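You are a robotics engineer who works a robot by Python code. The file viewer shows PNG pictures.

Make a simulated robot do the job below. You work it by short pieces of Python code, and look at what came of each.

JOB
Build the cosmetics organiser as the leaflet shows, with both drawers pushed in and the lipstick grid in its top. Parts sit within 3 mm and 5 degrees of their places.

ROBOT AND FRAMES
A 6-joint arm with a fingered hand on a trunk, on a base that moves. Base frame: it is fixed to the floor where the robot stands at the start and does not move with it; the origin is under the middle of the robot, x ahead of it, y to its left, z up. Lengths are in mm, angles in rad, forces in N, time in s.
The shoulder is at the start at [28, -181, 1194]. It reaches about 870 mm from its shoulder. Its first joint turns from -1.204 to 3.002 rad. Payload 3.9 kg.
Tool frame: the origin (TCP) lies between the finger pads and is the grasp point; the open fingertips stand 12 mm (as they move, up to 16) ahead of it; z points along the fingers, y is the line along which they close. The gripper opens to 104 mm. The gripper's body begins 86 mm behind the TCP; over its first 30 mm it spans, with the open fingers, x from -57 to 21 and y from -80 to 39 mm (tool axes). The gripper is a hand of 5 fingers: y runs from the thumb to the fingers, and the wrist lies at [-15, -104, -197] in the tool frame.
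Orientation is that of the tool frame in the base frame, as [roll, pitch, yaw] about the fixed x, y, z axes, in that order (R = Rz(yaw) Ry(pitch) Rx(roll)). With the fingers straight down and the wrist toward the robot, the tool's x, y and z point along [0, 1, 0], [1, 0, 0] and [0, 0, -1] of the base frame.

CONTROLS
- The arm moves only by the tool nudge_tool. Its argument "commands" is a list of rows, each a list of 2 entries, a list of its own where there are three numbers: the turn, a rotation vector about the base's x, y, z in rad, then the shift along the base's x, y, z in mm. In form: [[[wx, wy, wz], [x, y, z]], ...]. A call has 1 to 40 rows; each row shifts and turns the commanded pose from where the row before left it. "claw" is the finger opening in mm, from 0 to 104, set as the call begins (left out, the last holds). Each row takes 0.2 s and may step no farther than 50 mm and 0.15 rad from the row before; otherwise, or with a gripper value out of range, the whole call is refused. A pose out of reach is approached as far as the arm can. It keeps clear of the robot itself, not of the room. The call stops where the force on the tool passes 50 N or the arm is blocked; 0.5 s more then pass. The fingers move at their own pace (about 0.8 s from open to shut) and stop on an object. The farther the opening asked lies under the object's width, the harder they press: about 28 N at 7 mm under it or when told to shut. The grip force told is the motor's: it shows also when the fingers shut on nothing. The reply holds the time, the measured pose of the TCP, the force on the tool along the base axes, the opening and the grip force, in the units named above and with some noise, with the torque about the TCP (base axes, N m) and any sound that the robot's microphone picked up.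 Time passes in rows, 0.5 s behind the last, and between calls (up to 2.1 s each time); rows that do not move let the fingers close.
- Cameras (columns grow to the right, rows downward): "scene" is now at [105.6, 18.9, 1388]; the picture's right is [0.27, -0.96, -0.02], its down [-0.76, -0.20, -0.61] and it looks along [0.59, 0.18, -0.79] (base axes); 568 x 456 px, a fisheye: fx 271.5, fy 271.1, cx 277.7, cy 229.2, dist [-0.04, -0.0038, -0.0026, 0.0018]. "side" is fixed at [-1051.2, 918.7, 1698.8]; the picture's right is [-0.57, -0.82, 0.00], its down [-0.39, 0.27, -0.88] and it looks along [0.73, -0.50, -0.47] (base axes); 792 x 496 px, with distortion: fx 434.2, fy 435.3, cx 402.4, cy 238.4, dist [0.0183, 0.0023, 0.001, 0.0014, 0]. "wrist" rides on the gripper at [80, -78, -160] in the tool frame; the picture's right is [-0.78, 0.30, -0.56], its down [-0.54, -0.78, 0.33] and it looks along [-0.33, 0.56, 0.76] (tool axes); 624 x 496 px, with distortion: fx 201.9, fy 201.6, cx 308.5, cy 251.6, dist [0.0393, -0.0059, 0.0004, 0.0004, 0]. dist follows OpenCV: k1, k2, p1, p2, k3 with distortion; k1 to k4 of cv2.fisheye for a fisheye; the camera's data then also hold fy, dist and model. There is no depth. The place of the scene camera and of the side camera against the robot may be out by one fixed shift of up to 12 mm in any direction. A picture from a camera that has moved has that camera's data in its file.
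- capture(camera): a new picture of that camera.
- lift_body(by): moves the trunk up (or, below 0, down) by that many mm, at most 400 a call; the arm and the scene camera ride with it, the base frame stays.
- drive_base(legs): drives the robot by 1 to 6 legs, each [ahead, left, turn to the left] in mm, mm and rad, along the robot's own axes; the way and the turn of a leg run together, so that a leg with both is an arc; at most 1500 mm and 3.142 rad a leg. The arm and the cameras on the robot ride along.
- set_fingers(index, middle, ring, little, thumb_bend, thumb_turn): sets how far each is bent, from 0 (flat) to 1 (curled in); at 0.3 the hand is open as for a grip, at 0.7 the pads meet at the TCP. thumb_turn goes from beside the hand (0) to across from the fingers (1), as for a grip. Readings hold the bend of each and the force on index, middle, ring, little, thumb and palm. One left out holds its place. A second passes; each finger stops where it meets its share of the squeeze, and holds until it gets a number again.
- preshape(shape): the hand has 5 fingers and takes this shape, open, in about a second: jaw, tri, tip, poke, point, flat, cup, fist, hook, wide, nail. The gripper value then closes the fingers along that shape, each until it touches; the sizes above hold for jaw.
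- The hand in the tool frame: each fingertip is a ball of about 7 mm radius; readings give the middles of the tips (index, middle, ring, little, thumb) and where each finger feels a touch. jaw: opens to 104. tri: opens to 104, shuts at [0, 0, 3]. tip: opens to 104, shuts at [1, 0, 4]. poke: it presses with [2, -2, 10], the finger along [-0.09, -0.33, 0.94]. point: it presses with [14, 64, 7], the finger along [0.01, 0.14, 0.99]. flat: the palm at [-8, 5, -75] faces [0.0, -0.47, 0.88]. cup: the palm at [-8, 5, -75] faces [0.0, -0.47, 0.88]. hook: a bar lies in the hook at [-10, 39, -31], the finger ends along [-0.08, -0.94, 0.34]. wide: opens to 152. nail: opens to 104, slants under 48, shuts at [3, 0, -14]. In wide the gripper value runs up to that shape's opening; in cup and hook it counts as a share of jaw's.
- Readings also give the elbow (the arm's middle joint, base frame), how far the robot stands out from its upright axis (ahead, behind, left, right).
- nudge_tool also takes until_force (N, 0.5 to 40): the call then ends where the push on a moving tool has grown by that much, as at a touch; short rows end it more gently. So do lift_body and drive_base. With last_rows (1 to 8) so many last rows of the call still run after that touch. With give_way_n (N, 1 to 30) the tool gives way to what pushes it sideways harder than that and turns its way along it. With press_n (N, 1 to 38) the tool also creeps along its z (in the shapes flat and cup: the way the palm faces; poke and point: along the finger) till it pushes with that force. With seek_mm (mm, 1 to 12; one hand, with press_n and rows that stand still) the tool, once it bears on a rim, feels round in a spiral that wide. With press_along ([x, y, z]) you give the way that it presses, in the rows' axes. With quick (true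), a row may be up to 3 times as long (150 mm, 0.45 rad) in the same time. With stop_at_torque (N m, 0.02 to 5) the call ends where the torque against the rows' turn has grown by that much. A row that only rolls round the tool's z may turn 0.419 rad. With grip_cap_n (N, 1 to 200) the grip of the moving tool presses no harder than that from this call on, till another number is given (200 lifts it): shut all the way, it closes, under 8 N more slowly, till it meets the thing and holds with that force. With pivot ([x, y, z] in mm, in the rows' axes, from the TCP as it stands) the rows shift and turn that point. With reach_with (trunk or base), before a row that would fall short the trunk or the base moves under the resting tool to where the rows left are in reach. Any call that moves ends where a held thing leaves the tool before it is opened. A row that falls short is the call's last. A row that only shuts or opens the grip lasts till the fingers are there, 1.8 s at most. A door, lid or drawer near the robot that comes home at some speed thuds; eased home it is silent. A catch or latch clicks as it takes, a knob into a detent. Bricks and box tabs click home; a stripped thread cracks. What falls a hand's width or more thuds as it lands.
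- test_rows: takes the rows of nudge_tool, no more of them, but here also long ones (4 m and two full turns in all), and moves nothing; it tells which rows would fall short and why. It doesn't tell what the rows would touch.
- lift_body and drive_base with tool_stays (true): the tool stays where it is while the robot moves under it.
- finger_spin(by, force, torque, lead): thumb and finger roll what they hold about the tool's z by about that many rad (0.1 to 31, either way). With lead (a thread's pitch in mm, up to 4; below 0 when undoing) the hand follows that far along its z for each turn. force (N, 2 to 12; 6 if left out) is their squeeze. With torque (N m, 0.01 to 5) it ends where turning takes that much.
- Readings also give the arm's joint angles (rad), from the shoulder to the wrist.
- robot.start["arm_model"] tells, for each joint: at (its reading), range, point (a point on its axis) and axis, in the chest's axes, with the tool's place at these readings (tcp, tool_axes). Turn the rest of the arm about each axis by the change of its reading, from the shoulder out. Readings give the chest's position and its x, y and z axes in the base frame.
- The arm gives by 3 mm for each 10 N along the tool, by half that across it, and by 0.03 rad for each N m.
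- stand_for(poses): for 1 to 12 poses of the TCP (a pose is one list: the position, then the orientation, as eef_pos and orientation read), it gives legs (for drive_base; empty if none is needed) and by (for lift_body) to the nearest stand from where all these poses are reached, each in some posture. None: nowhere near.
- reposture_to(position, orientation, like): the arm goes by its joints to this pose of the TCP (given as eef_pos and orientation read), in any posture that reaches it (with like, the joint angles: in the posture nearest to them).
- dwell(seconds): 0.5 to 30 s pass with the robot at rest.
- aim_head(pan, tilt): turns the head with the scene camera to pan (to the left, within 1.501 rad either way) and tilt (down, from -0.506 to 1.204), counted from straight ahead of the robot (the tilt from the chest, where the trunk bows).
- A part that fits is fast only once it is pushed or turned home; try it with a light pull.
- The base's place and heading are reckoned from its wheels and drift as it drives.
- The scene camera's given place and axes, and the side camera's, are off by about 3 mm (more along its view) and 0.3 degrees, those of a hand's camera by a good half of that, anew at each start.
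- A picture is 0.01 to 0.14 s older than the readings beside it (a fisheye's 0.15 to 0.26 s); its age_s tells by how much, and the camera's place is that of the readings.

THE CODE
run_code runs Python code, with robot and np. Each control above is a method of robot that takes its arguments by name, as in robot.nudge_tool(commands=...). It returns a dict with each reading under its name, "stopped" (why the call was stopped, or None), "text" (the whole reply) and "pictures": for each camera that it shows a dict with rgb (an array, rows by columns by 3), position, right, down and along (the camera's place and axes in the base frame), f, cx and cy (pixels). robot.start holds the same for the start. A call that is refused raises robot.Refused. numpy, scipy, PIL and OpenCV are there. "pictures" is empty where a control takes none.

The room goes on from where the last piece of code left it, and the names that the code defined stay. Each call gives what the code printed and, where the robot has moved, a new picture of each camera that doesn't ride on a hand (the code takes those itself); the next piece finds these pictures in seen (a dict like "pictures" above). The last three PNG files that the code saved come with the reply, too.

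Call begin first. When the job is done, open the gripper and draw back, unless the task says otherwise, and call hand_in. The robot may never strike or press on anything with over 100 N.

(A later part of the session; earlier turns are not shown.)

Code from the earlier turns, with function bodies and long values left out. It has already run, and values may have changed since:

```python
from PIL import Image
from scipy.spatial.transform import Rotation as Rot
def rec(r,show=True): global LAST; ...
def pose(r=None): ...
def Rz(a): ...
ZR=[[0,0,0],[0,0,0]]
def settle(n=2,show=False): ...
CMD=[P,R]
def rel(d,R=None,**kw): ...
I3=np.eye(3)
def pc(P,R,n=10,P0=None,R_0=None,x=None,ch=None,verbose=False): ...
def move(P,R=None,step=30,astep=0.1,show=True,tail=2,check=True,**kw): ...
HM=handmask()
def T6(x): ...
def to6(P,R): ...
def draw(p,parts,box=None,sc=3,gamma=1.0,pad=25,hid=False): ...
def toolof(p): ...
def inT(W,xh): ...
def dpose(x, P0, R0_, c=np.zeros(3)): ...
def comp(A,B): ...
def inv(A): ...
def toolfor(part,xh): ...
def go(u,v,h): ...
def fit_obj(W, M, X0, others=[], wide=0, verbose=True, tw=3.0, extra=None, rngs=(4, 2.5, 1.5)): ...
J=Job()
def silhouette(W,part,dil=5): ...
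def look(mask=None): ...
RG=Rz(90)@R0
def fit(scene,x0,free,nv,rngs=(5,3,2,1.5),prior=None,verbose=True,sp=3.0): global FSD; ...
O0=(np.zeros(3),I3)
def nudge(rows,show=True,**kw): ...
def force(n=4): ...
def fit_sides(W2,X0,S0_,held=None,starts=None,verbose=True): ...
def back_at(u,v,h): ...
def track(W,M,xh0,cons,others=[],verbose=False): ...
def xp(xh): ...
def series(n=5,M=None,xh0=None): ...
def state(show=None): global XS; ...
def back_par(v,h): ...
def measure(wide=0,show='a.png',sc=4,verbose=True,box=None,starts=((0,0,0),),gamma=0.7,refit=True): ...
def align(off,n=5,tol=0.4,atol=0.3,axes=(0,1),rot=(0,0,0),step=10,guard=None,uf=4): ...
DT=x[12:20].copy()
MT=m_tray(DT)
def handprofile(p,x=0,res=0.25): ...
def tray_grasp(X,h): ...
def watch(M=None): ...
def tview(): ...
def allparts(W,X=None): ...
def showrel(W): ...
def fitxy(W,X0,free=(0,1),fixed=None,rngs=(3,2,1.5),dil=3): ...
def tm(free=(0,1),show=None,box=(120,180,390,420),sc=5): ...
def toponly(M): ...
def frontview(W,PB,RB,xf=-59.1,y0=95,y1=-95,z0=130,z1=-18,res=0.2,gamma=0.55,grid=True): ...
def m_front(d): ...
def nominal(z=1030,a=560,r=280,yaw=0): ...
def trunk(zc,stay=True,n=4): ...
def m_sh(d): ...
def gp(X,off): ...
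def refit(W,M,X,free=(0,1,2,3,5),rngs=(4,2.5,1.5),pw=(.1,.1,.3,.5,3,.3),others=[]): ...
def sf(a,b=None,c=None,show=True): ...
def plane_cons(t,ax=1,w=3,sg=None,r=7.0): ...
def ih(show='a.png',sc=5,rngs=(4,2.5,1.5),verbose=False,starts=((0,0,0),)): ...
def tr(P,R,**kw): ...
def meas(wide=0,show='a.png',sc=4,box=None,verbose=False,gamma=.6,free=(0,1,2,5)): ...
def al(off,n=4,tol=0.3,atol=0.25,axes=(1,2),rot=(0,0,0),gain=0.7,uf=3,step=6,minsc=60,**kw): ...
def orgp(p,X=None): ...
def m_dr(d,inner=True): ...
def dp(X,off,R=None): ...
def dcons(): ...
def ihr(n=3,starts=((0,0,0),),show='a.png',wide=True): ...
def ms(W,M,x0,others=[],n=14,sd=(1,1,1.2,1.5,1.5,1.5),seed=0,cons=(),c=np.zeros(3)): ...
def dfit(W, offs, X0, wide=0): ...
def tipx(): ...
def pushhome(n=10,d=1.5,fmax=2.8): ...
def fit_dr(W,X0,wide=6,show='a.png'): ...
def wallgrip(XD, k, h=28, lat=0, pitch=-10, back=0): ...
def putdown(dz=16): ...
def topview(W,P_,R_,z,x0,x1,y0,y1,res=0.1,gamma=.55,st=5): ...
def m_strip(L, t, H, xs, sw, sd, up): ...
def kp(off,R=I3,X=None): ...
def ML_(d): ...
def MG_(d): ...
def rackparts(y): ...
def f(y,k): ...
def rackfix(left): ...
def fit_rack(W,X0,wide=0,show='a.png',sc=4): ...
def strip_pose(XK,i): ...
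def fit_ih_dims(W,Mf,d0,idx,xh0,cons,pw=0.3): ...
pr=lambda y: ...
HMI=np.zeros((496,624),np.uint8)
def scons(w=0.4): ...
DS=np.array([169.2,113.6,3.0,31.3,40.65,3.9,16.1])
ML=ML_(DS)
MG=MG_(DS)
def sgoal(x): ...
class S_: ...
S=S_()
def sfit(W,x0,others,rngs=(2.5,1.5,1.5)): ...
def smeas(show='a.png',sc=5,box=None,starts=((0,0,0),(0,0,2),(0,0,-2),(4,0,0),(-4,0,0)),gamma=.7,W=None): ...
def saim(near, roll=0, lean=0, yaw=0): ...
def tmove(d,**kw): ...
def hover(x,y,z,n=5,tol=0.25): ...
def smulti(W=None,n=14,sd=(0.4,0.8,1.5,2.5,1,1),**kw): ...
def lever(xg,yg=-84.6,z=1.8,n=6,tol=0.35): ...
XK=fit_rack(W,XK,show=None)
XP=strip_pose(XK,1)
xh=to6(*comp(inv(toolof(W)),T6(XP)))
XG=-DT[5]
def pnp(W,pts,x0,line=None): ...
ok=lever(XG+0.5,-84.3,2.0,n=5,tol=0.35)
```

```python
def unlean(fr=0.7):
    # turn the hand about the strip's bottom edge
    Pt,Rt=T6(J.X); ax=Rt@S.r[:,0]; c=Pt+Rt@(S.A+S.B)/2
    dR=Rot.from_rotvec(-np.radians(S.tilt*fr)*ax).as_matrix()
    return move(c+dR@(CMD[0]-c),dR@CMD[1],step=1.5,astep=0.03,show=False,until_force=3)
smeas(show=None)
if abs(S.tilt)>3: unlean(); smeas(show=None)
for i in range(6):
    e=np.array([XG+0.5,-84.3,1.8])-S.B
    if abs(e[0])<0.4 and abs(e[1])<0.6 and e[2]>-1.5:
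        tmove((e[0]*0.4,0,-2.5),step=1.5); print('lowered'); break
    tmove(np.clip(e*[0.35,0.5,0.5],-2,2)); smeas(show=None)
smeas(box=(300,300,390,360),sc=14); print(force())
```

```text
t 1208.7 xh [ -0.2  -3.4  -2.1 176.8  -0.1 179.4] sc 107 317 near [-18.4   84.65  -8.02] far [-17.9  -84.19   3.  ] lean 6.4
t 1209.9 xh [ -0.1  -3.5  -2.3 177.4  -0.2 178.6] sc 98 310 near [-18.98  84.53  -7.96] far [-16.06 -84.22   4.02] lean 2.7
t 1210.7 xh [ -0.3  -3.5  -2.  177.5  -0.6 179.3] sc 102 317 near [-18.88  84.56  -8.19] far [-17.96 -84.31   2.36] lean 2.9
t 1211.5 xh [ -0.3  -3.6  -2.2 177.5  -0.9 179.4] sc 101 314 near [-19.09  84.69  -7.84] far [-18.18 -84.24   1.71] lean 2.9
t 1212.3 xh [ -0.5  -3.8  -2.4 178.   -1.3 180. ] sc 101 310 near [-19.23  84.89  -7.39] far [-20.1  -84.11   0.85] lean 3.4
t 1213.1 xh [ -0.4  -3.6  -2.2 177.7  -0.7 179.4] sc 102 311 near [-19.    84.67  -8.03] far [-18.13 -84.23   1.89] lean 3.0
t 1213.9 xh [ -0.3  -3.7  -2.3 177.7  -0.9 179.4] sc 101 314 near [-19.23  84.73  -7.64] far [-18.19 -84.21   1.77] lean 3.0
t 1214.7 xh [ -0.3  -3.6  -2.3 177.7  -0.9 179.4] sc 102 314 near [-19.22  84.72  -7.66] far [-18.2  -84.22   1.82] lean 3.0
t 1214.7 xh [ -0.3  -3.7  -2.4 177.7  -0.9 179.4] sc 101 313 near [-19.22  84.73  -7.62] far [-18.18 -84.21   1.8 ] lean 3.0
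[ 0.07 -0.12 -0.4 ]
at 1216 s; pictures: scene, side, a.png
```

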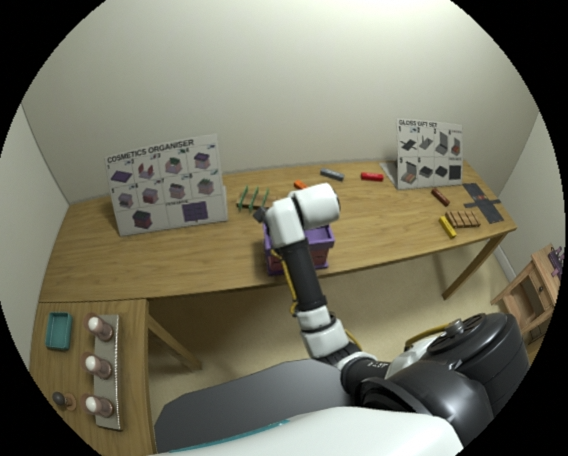

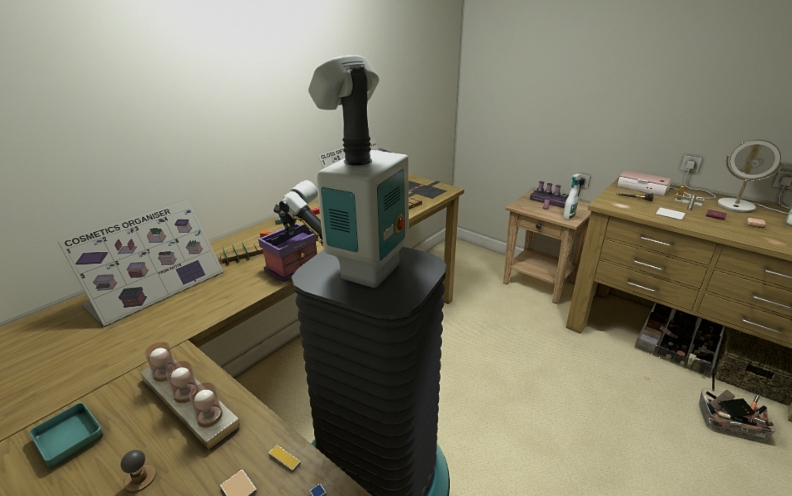

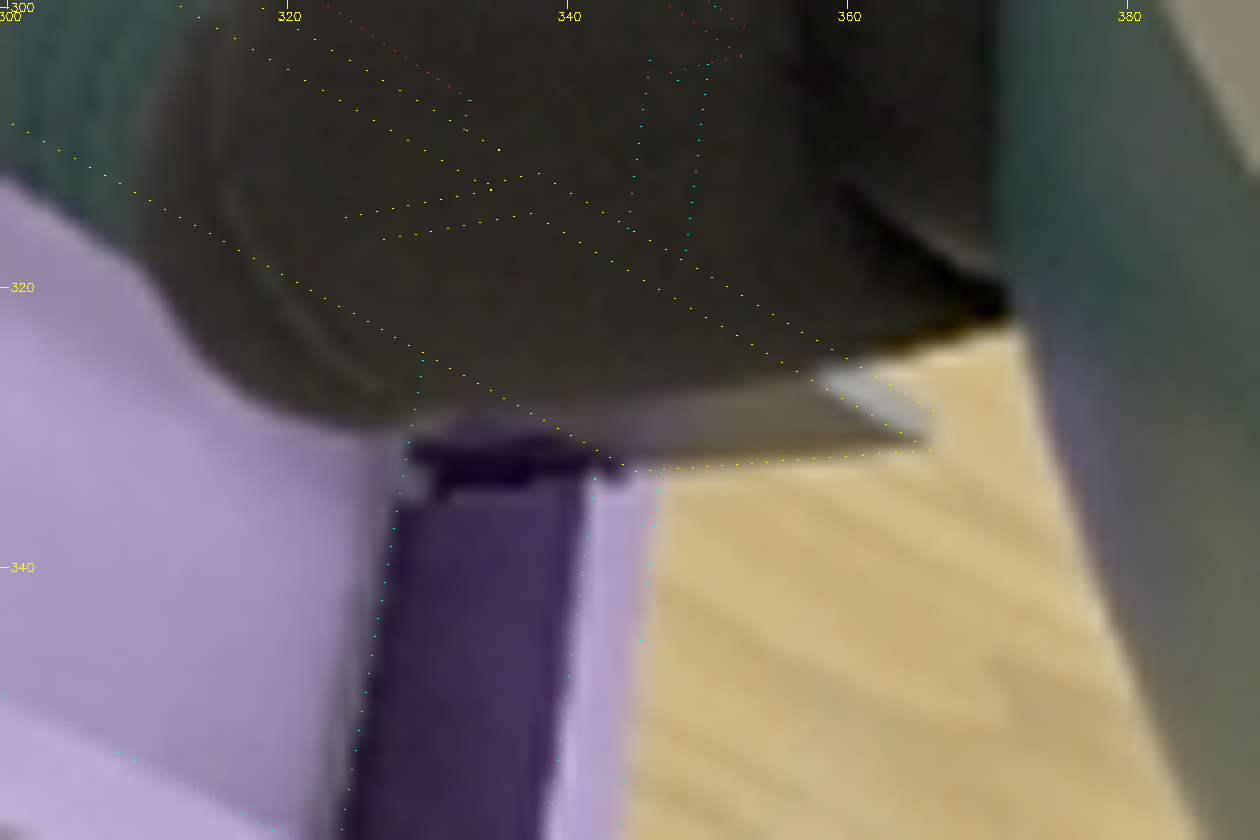

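```python
tmove((-0.1,0,-3.0),step=1.0); smeas(box=(300,300,390,360),sc=14); print(force())
```

```text
t 1217.0 xh [ -0.7  -3.5  -2.  177.4  -2.8 179.8] sc 97 314 near [-18.91  84.98  -8.48] far [-18.6  -84.17  -4.56] lean 2.8
[-0.21 -2.13 -0.3 ]
at 1218 s; pictures: scene, side, a.png
```

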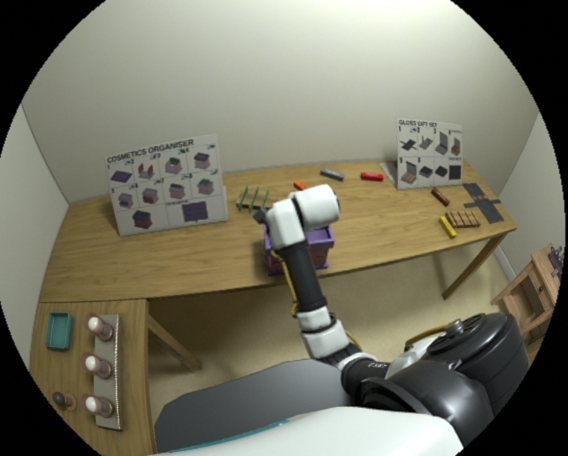

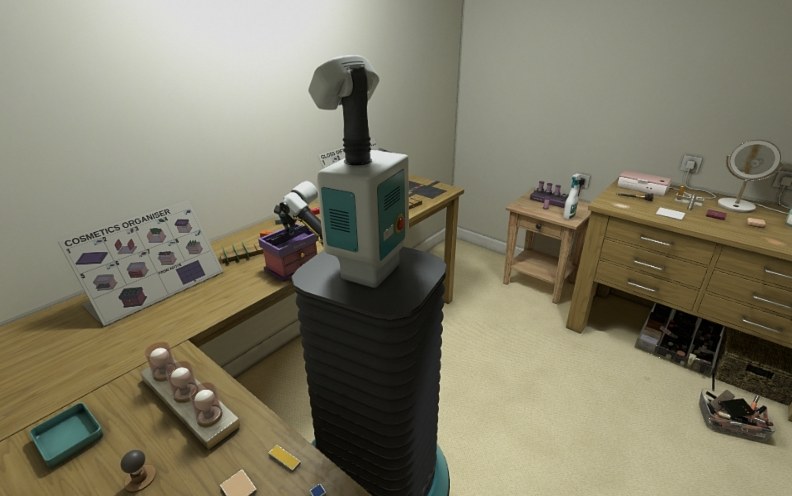

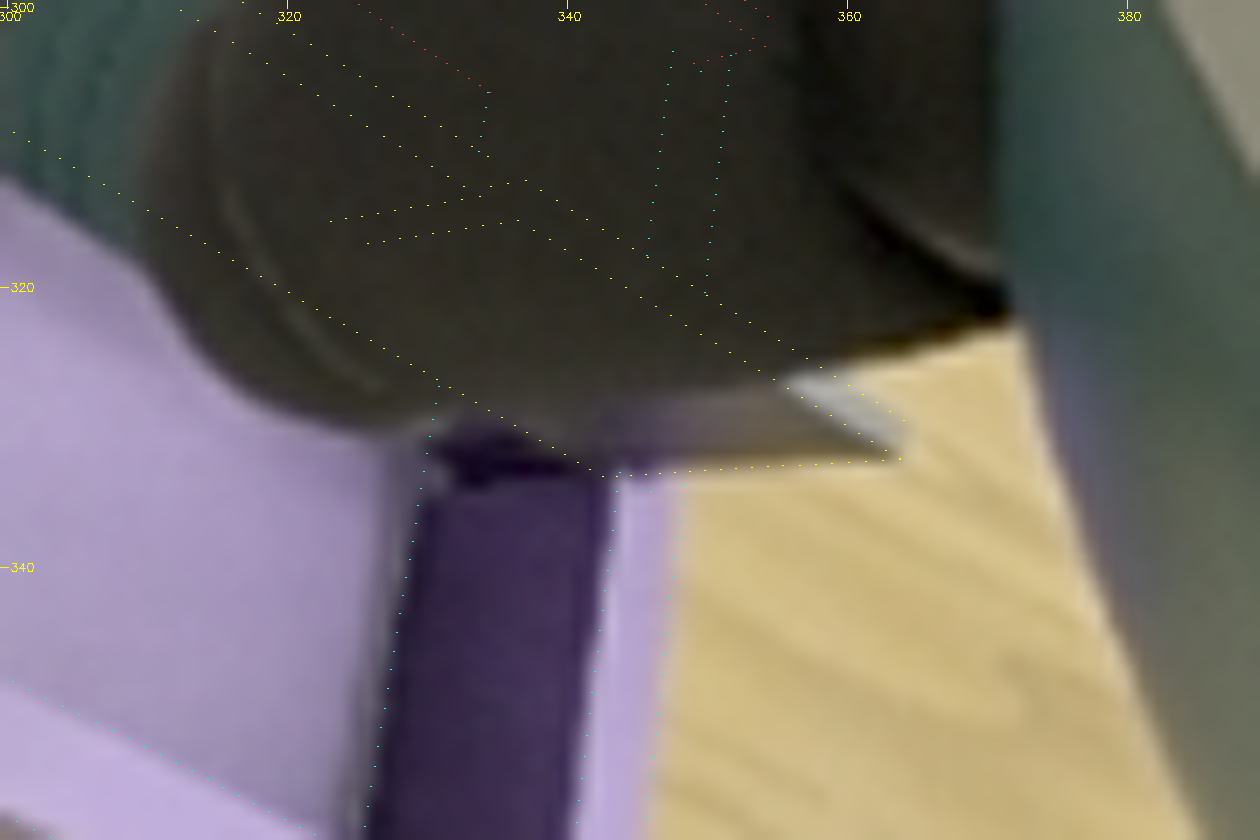

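```python
tmove((0.6,-0.8,-6.0),step=1.5); smeas(show=None); print(force())
tmove((0.3,-0.3,-6.0),step=1.5); smeas(show=None); print(force())
zc=(S.A[2]+S.B[2])/2
tmove((0,0,-23.4-zc-0.3),step=1.2); smeas(box=(160,225,380,360),sc=6); print(force())
```

```text
t 1219.5 xh [  -0.8   -3.1   -1.8  176.6   -3.9 -179.9] sc 84 309 near [-18.73  85.18 -12.97] far [-18.83 -84.02 -12.82] lean 2.0
[ 1.02 -1.14  0.4 ]
t 1222.0 xh [ -0.8  -3.3  -2.5 175.4  -4.3 179.9] sc 84 306 near [-19.43  85.36 -17.72] far [-18.8  -83.84 -18.4 ] lean 0.7
[-1.05 -0.73  0.4 ]
t 1224.5 xh [ -0.7  -3.5  -3.1 175.4  -4.4 179.9] sc 71 308 near [-19.4   85.5  -22.31] far [-18.79 -83.7  -23.23] lean 0.8
[ 0.52 -2.13  0.2 ]
at 1225 s; pictures: scene, side, a.png
```

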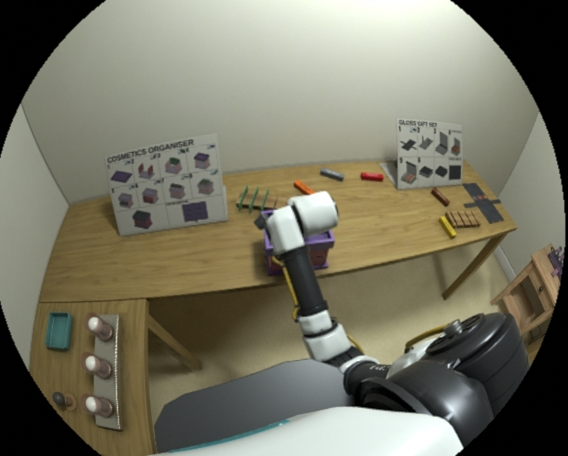

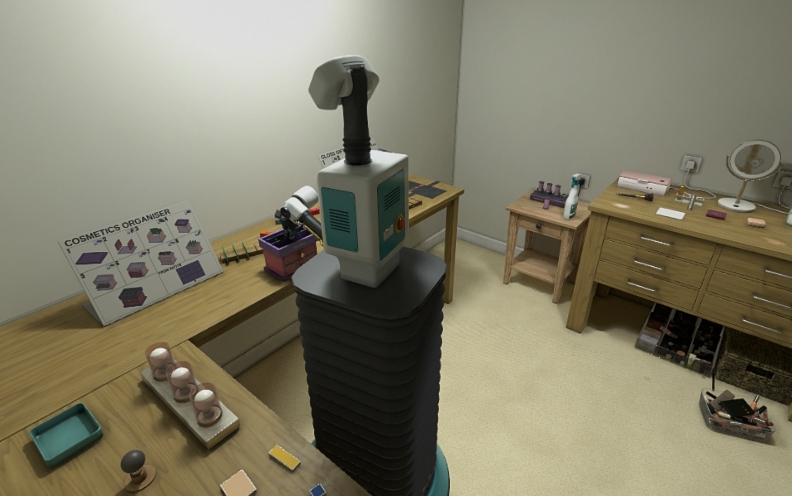

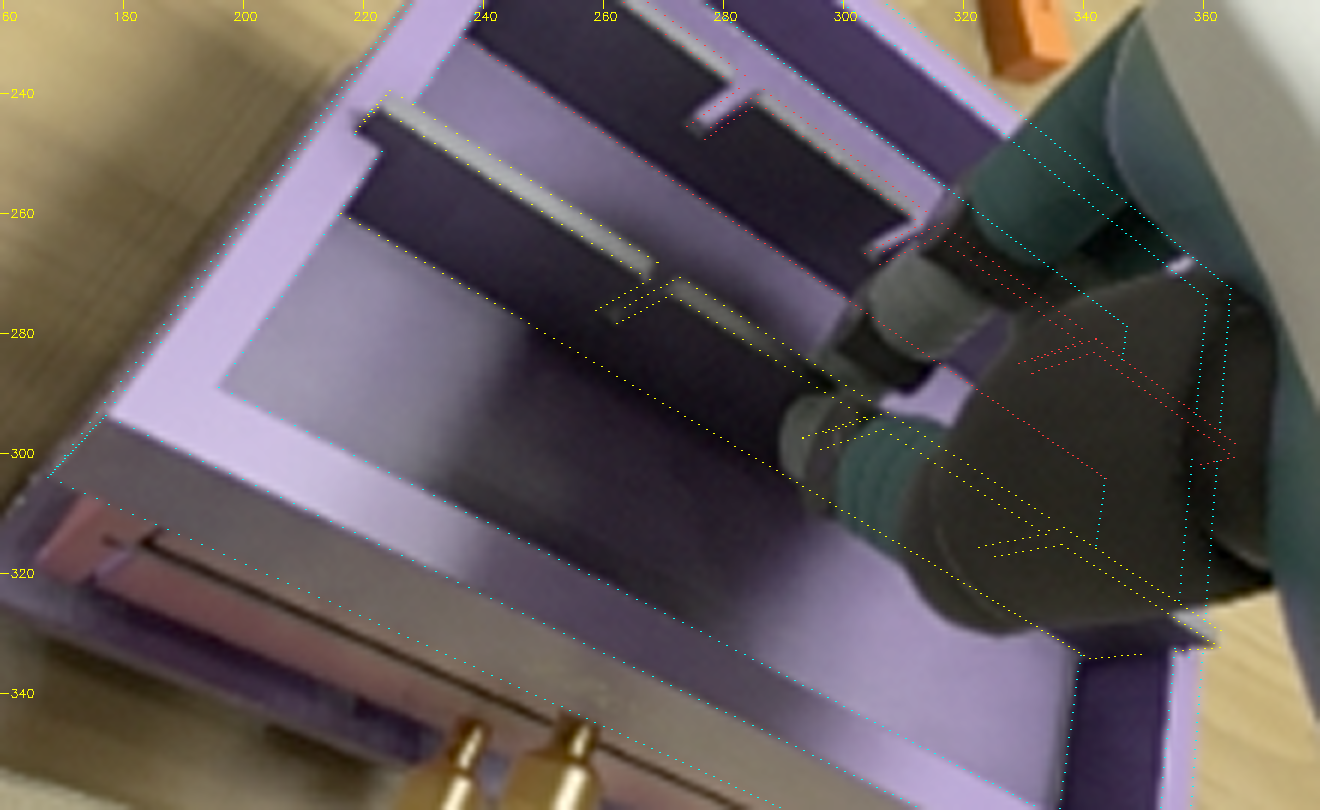

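```python
tmove((0,-0.3,-1.3),step=1.0); print(force())
r=nudge([ZR]*5,False,claw=16); print(force())
r=rel((0,0,45),step=8,show=False)
move(*toolfor(comp(T6(J.X),(np.array([10,-25,55.]),Rz(-90))),np.array([0,0,0,180,0,180.])),show=False,step=10); settle(2)
W=look(HM|HMI); J.fixed=[(MT,O0),(ML,sgoal(DT[5])),(ML,sgoal(-DT[5]))]
J.X=fit(lambda x,k:(W,[(*m,*comp(T6(x),o)) for m,o in J.fixed]),J.X,range(6),1,rngs=(3,2,1.5),prior=lambda y:np.r_[0*y[:3],y[3:5]*8,0],sp=2,verbose=False); print(J.X)
ps=[(*m,*comp(T6(J.X),o)) for m,o in J.fixed]
for j in (1,2):
    def f(x,k):
        q=list(ps); q[j]=(*ML,*comp(T6(J.X),dpose(x,*J.fixed[j][1],J.fixed[j][1][0]))); return W,[q[j]]+[([],*o[1:]) for i,o in enumerate(q) if i!=j]
    print(j,fit(f,np.zeros(6),[1,2,3],1,rngs=(2,1.5),sp=1.5,verbose=False))
Image.fromarray(draw(W,ps,sc=6,gamma=.7,pad=12)).save('a.png')
```

```text
[ 0.41 -0.75  2.2 ]
[ 0.41 -0.02 -0.1 ]
[522.93 347.75 919.04   0.04   0.03   3.4 ]
1 [0.   0.65 0.1  0.32 0.   0.  ]
2 [0.   0.63 0.38 0.53 0.   0.  ]
at 1234 s; pictures: scene, side, a.png
```

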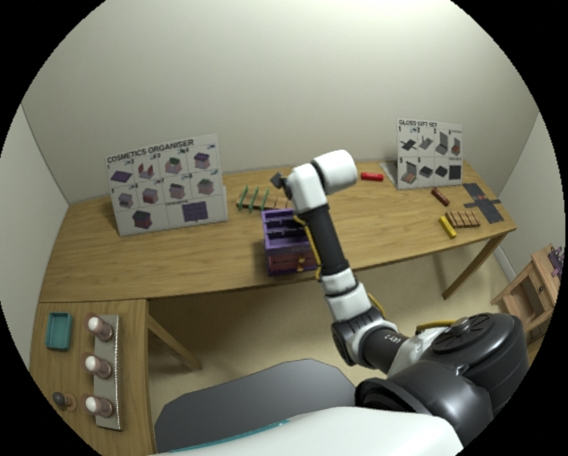

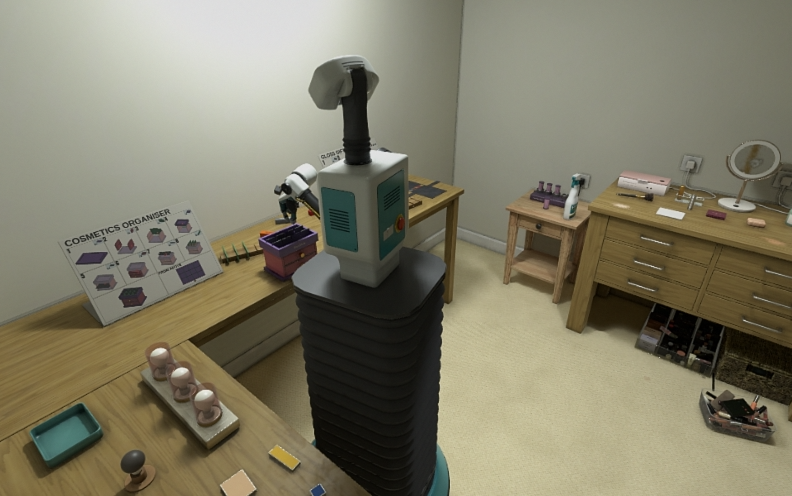

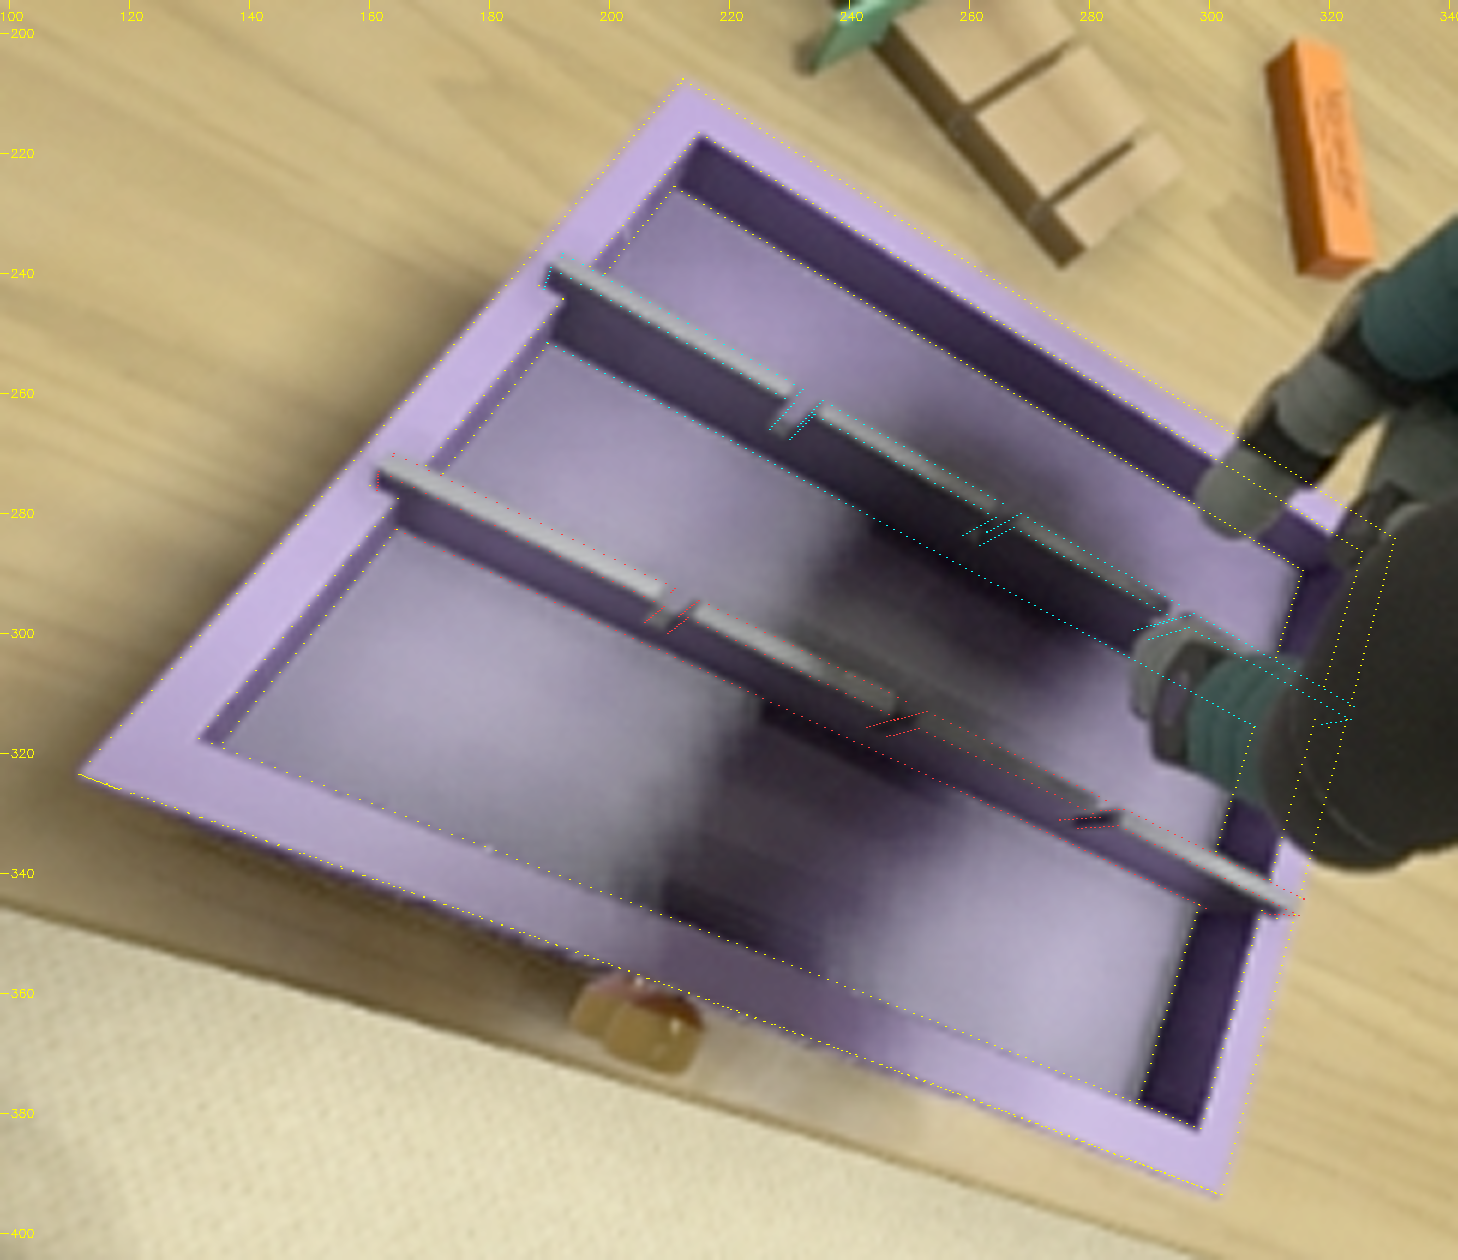

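```python
XT_last=J.X.copy(); YOFF=0.6
def lgoal(x): p,r=sgoal(x); return p+[0,YOFF,0],r
J.fixed=[(MT,O0),(ML,lgoal(DT[5])),(ML,lgoal(-DT[5]))]
def to_rack(i):
    global XK,XP
    P=CMD[0].copy(); P[2]=1010; move(P,show=False,step=15)
    move(*nominal(1010),show=False); go(105,375,38)
    XP=strip_pose(XK,i)
    P,R=gp(XP,(0,0,190)); print(pc(P,R)); move(P,R,show=False)
    P,R=gp(XP,(0,0,70)); move(P,R,show=False,until_force=6,step=15,claw=18)
    settle(2); W=look(HM|HMI); XK=fit_rack(W,XK,wide=20)
XK[2]=780.5
to_rack(2)
Pt,Rt=comp(T6(XT_last),(np.array([0,40.65,12.]),I3)); 
for y in (40.65,-40.65):
    Pt,Rt=comp(T6(XT_last),(np.array([0,y,5.]),I3)); print(pc(Pt,Rt@RG))
```

```text
t 1239.2 P [ 719.8  507.2 1011.7] rpy [ 0.   0.1 38.9] F [-0.4  0.  -1.1] M [ 0.01 -0.01 -0.01] gap 16.9 gf 0.2 stop 
base [102.2 381.6  39.2]
{'err': 0.01, 'mar': 0.36, 'sv': 95.74, 'ez': 1030.44, 'x': array([ 0.55,  0.64,  1.62,  0.99, -1.58, -0.47]), 'elbow': array([ 476.,  199., 1077.])}
rack [748.04 427.1  781.7    0.     0.   -15.64] score 279
{'err': 0.07, 'mar': 0.18, 'sv': 36.97, 'ez': 1033.12, 'x': array([-0.31,  1.02,  2.34,  1.16, -1.07, -0.35]), 'elbow': array([ 384.,   11., 1117.])}
{'err': 82.77, 'mar': 0.19, 'sv': 14.51, 'ez': 1038.92, 'x': array([-0.51,  1.33,  2.32,  1.45, -0.73, -0.5 ]), 'elbow': array([ 473.,   23., 1302.])}
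at 1247 s; pictures: scene, side, a.png
```

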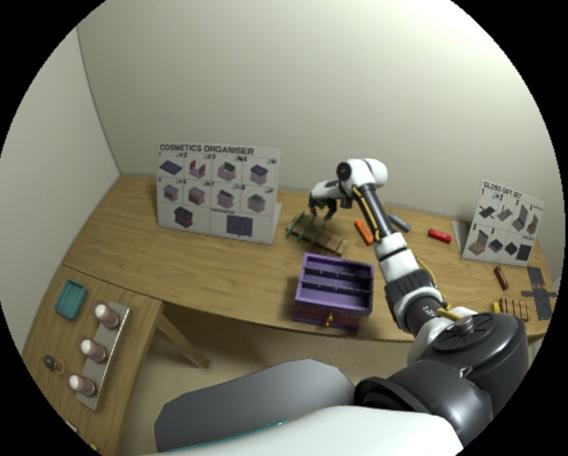

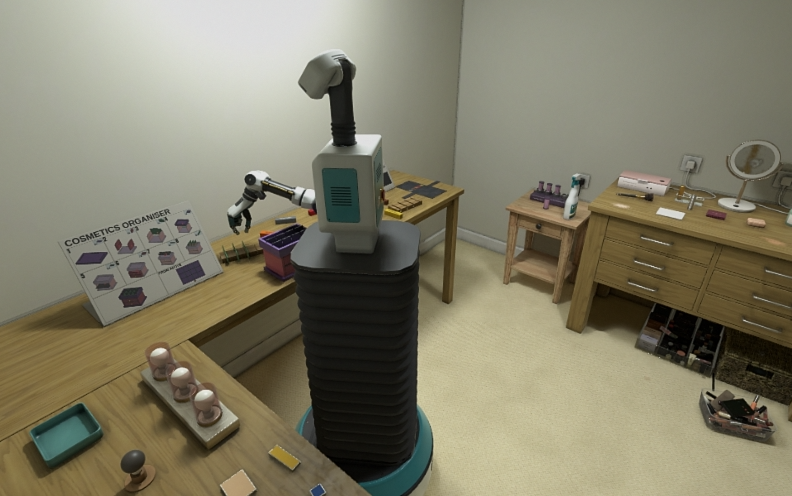

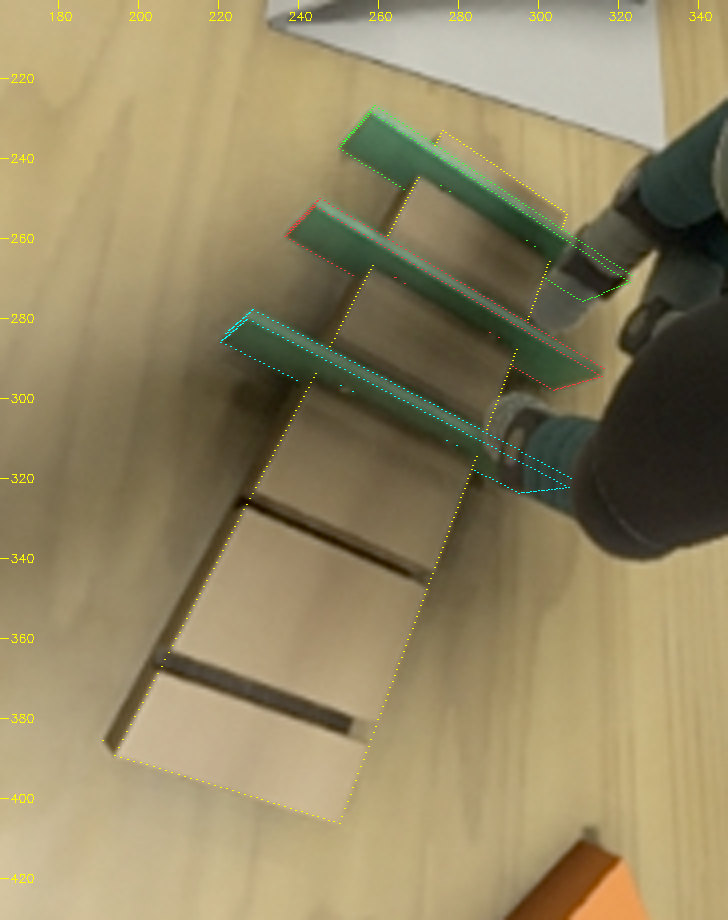

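```python
def pick(i):
    global XK,XP,xh
    XP=strip_pose(XK,i)
    move(*gp(XP,(0,0,16)),show=False,until_force=4,step=10,claw=18); settle(2)
    W=look(HM|HMI); XK=fit_rack(W,XK,show='b.png',sc=4); XP=strip_pose(XK,i); print(XP)
    assert abs(XP[2]-817.7)<2.5
    XP[2]=0.5*XP[2]+0.5*817.3
    r=move(*gp(XP,(0.,0.8,-4.0)),show=False,until_force=3,step=4); print(r['stopped'],pose()[0],force())
    assert not r['stopped']
    W=look(HM|HMI); XK=fit_rack(W,XK,show=None); XP=strip_pose(XK,i); xh=to6(*comp(inv(toolof(W)),T6(XP))); print(xh)
    r=nudge([ZR]*8,claw=0,grip_cap_n=6); print(force(), np.array(LAST['fingertips']).round(1)[[0,4]])
    r=rel((0,0,10),step=2,show=False,until_force=3); print(r['stopped'],force())
    r=rel((0,0,30),step=5,show=False,until_force=3); print(r['stopped'],force())
    W=look(HMI); J.W=W; Image.fromarray(draw(W,[(*MG,*inT(W,xh))],box=(200,220,380,360),sc=7,gamma=.7)).save('a.png')
pick(2)
```

```text
rack [748.26 426.89 781.96   0.     0.   -15.52] score 202
[748.18 426.94 819.32   0.     0.   -15.52]
None [748.82 427.41 815.  ] [0.71 1.35 2.  ]
rack [748.16 426.73 780.37   0.     0.   -15.57] score 184
[  0.03  -0.96  -3.43 179.7   -0.31 179.9 ]
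t 1255.7 P [748.3 427.2 814.8] rpy [-0.2 -0.2 74.3] F [0.9 0.3 1.6] M [0.06 0.01 0.03] gap 0.7 gf 6.0 stop 
[-0.13  0.98  2.1 ] [[ 2.4  5.1  4.2]
 [ 0.1 -8.5  2.5]]
None [ 0.72  0.31 -1.3 ]
None [-0.38  0.84  0.  ]
at 1262 s; pictures: scene, side, b.png, a.png
```

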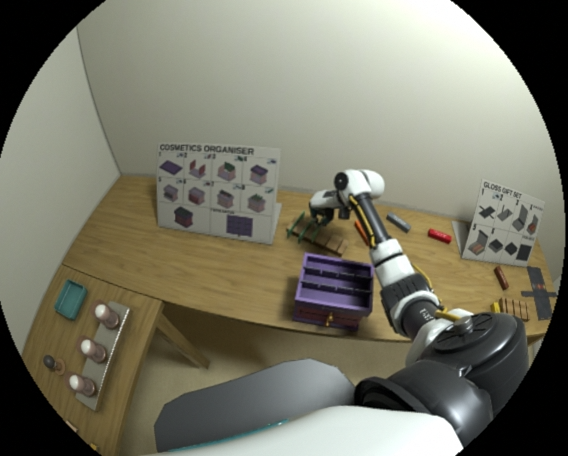

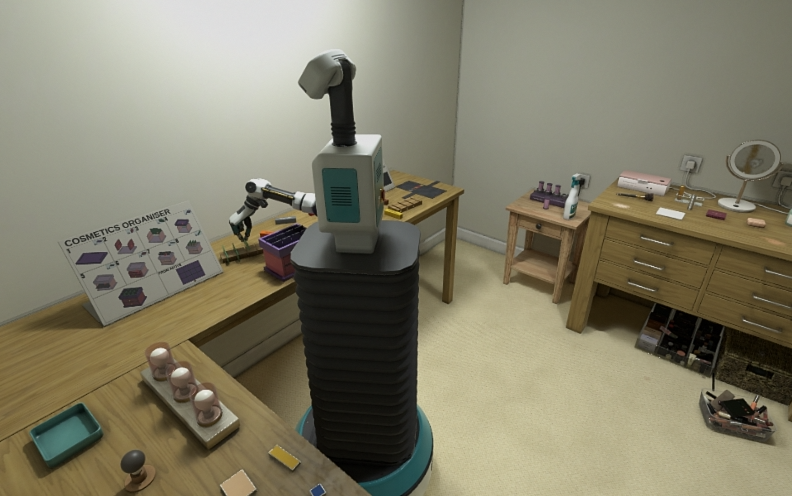

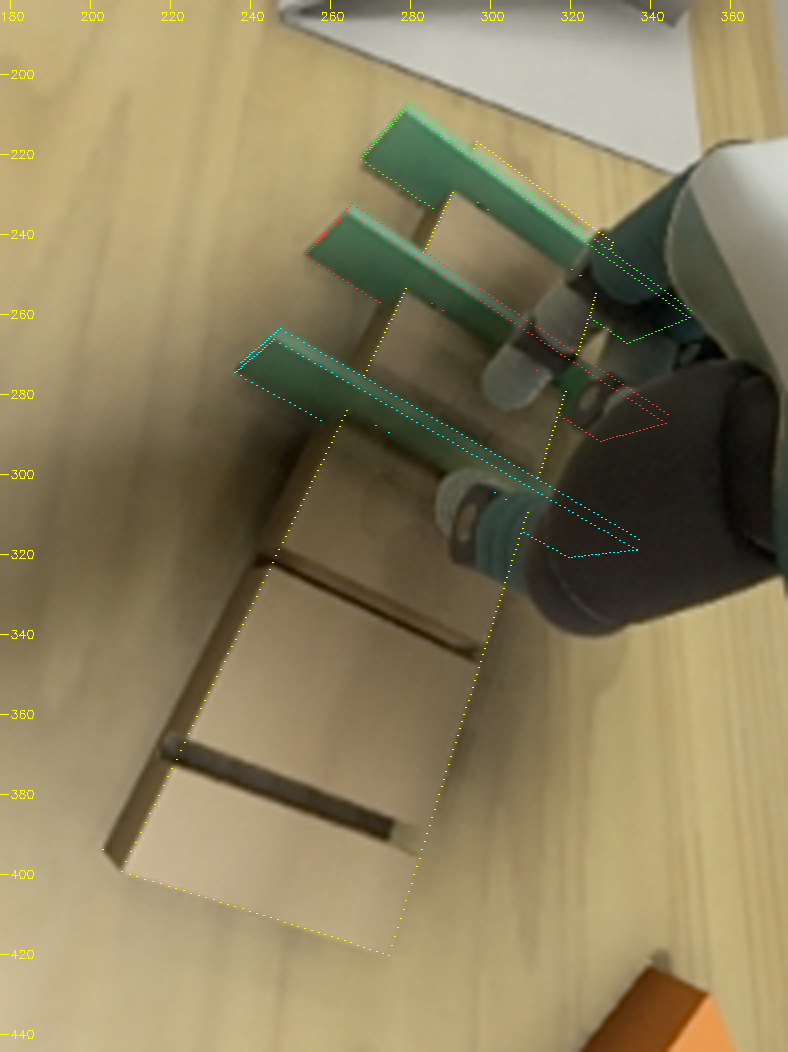

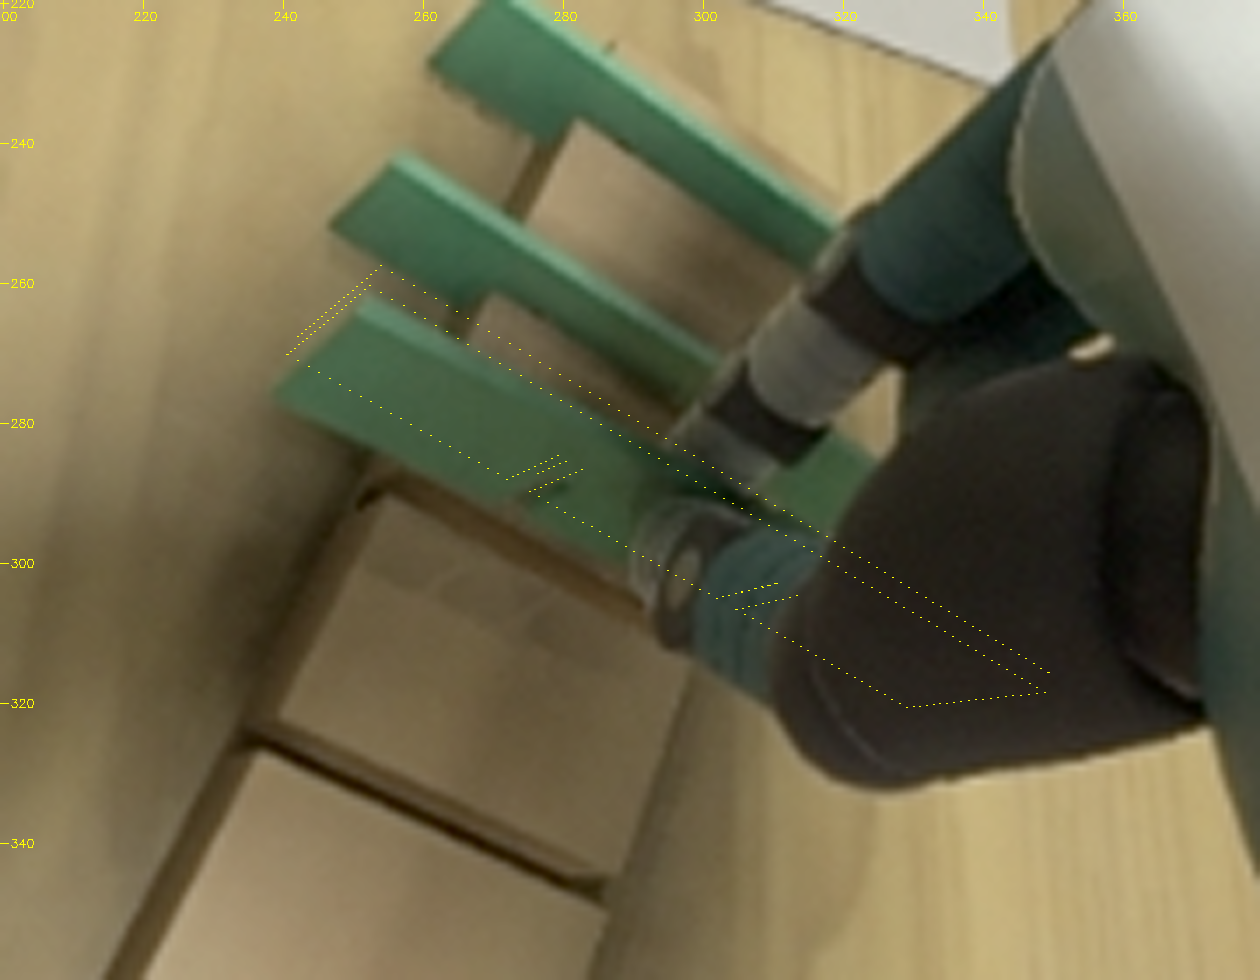

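```python
LEFT=[3,4]
def ggoal(y): return (np.array([0,y,-DT[4]+DS[3]]),I3)
def to_tray(y,xh0):
    global YG
    P=CMD[0].copy(); P[2]=1010; move(P,show=False,step=15)
    move(*nominal(1010,a=580,r=230,yaw=50),show=False,step=20,astep=0.06); go(-20,460,25)
    YG=y+YOFF; J.goal=ggoal(YG); J.X=XT_last.copy(); J.M=MG; S.L=DS[1]; J.xh=np.array(xh0,float); S.contact=[]; S.z0=xh0[2]; S.r0=0; S.wz=0.6; S.wr=0.15
    P,R=saim((-DS[1]/2,YG,45),roll=0); print(pc(P,R), P)
    move(P,R,show=False,step=15,astep=0.06); settle(2)
    W=look(J.mask); W2=dict(W); W2['mask']=J.mask|silhouette(W,(*J.M,*inT(W,J.xh)),21)
    J.X=fit_obj(W2,J.fixed,J.X,wide=20,tw=20,verbose=False); print(J.X); J.W=W
    return W
W=to_tray(40.65,[0.3,-2.3,-3.2,179,0,178])
smulti(W=W,sc=6,sd=(0.4,0.8,0.8,4,1.5,4),n=16)
```

```text
t 1269.4 P [ 602.3  501.1 1009.7] rpy [-0.1 -0.1 75.3] F [0.2 1.1 0. ] M [0.   0.01 0.01] gap 0.1 gf 6.1 stop 
base [-23.3 462.6  25. ]
{'err': 0.0, 'mar': 0.2, 'sv': 91.43, 'ez': 1049.47, 'x': array([ 0.41,  0.65,  1.84,  1.28, -1.73, -0.75]), 'elbow': array([ 270.,  177., 1059.])} [520.77 391.24 992.21]
[524.   345.56 919.6   -0.     0.02   3.63]
t 1272.9 xh [  0.4  -1.7  -3.  176.6  -3.5 174.9] sc 56 324 near [-59.33  40.04  47.56] far [53.97 45.31 41.23] lean -2.1
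[57, 57, 56, 56, 56, 56, 56, 50, 43, 43, 37, 27, 26, 22, 21, 13]
t 1272.9 xh [  0.4  -1.7  -3.  176.6  -3.5 174.9] sc 57 325 near [-59.32  40.05  47.6 ] far [53.98 45.31 41.26] lean -2.1
at 1273 s; pictures: scene, side, a.png
```

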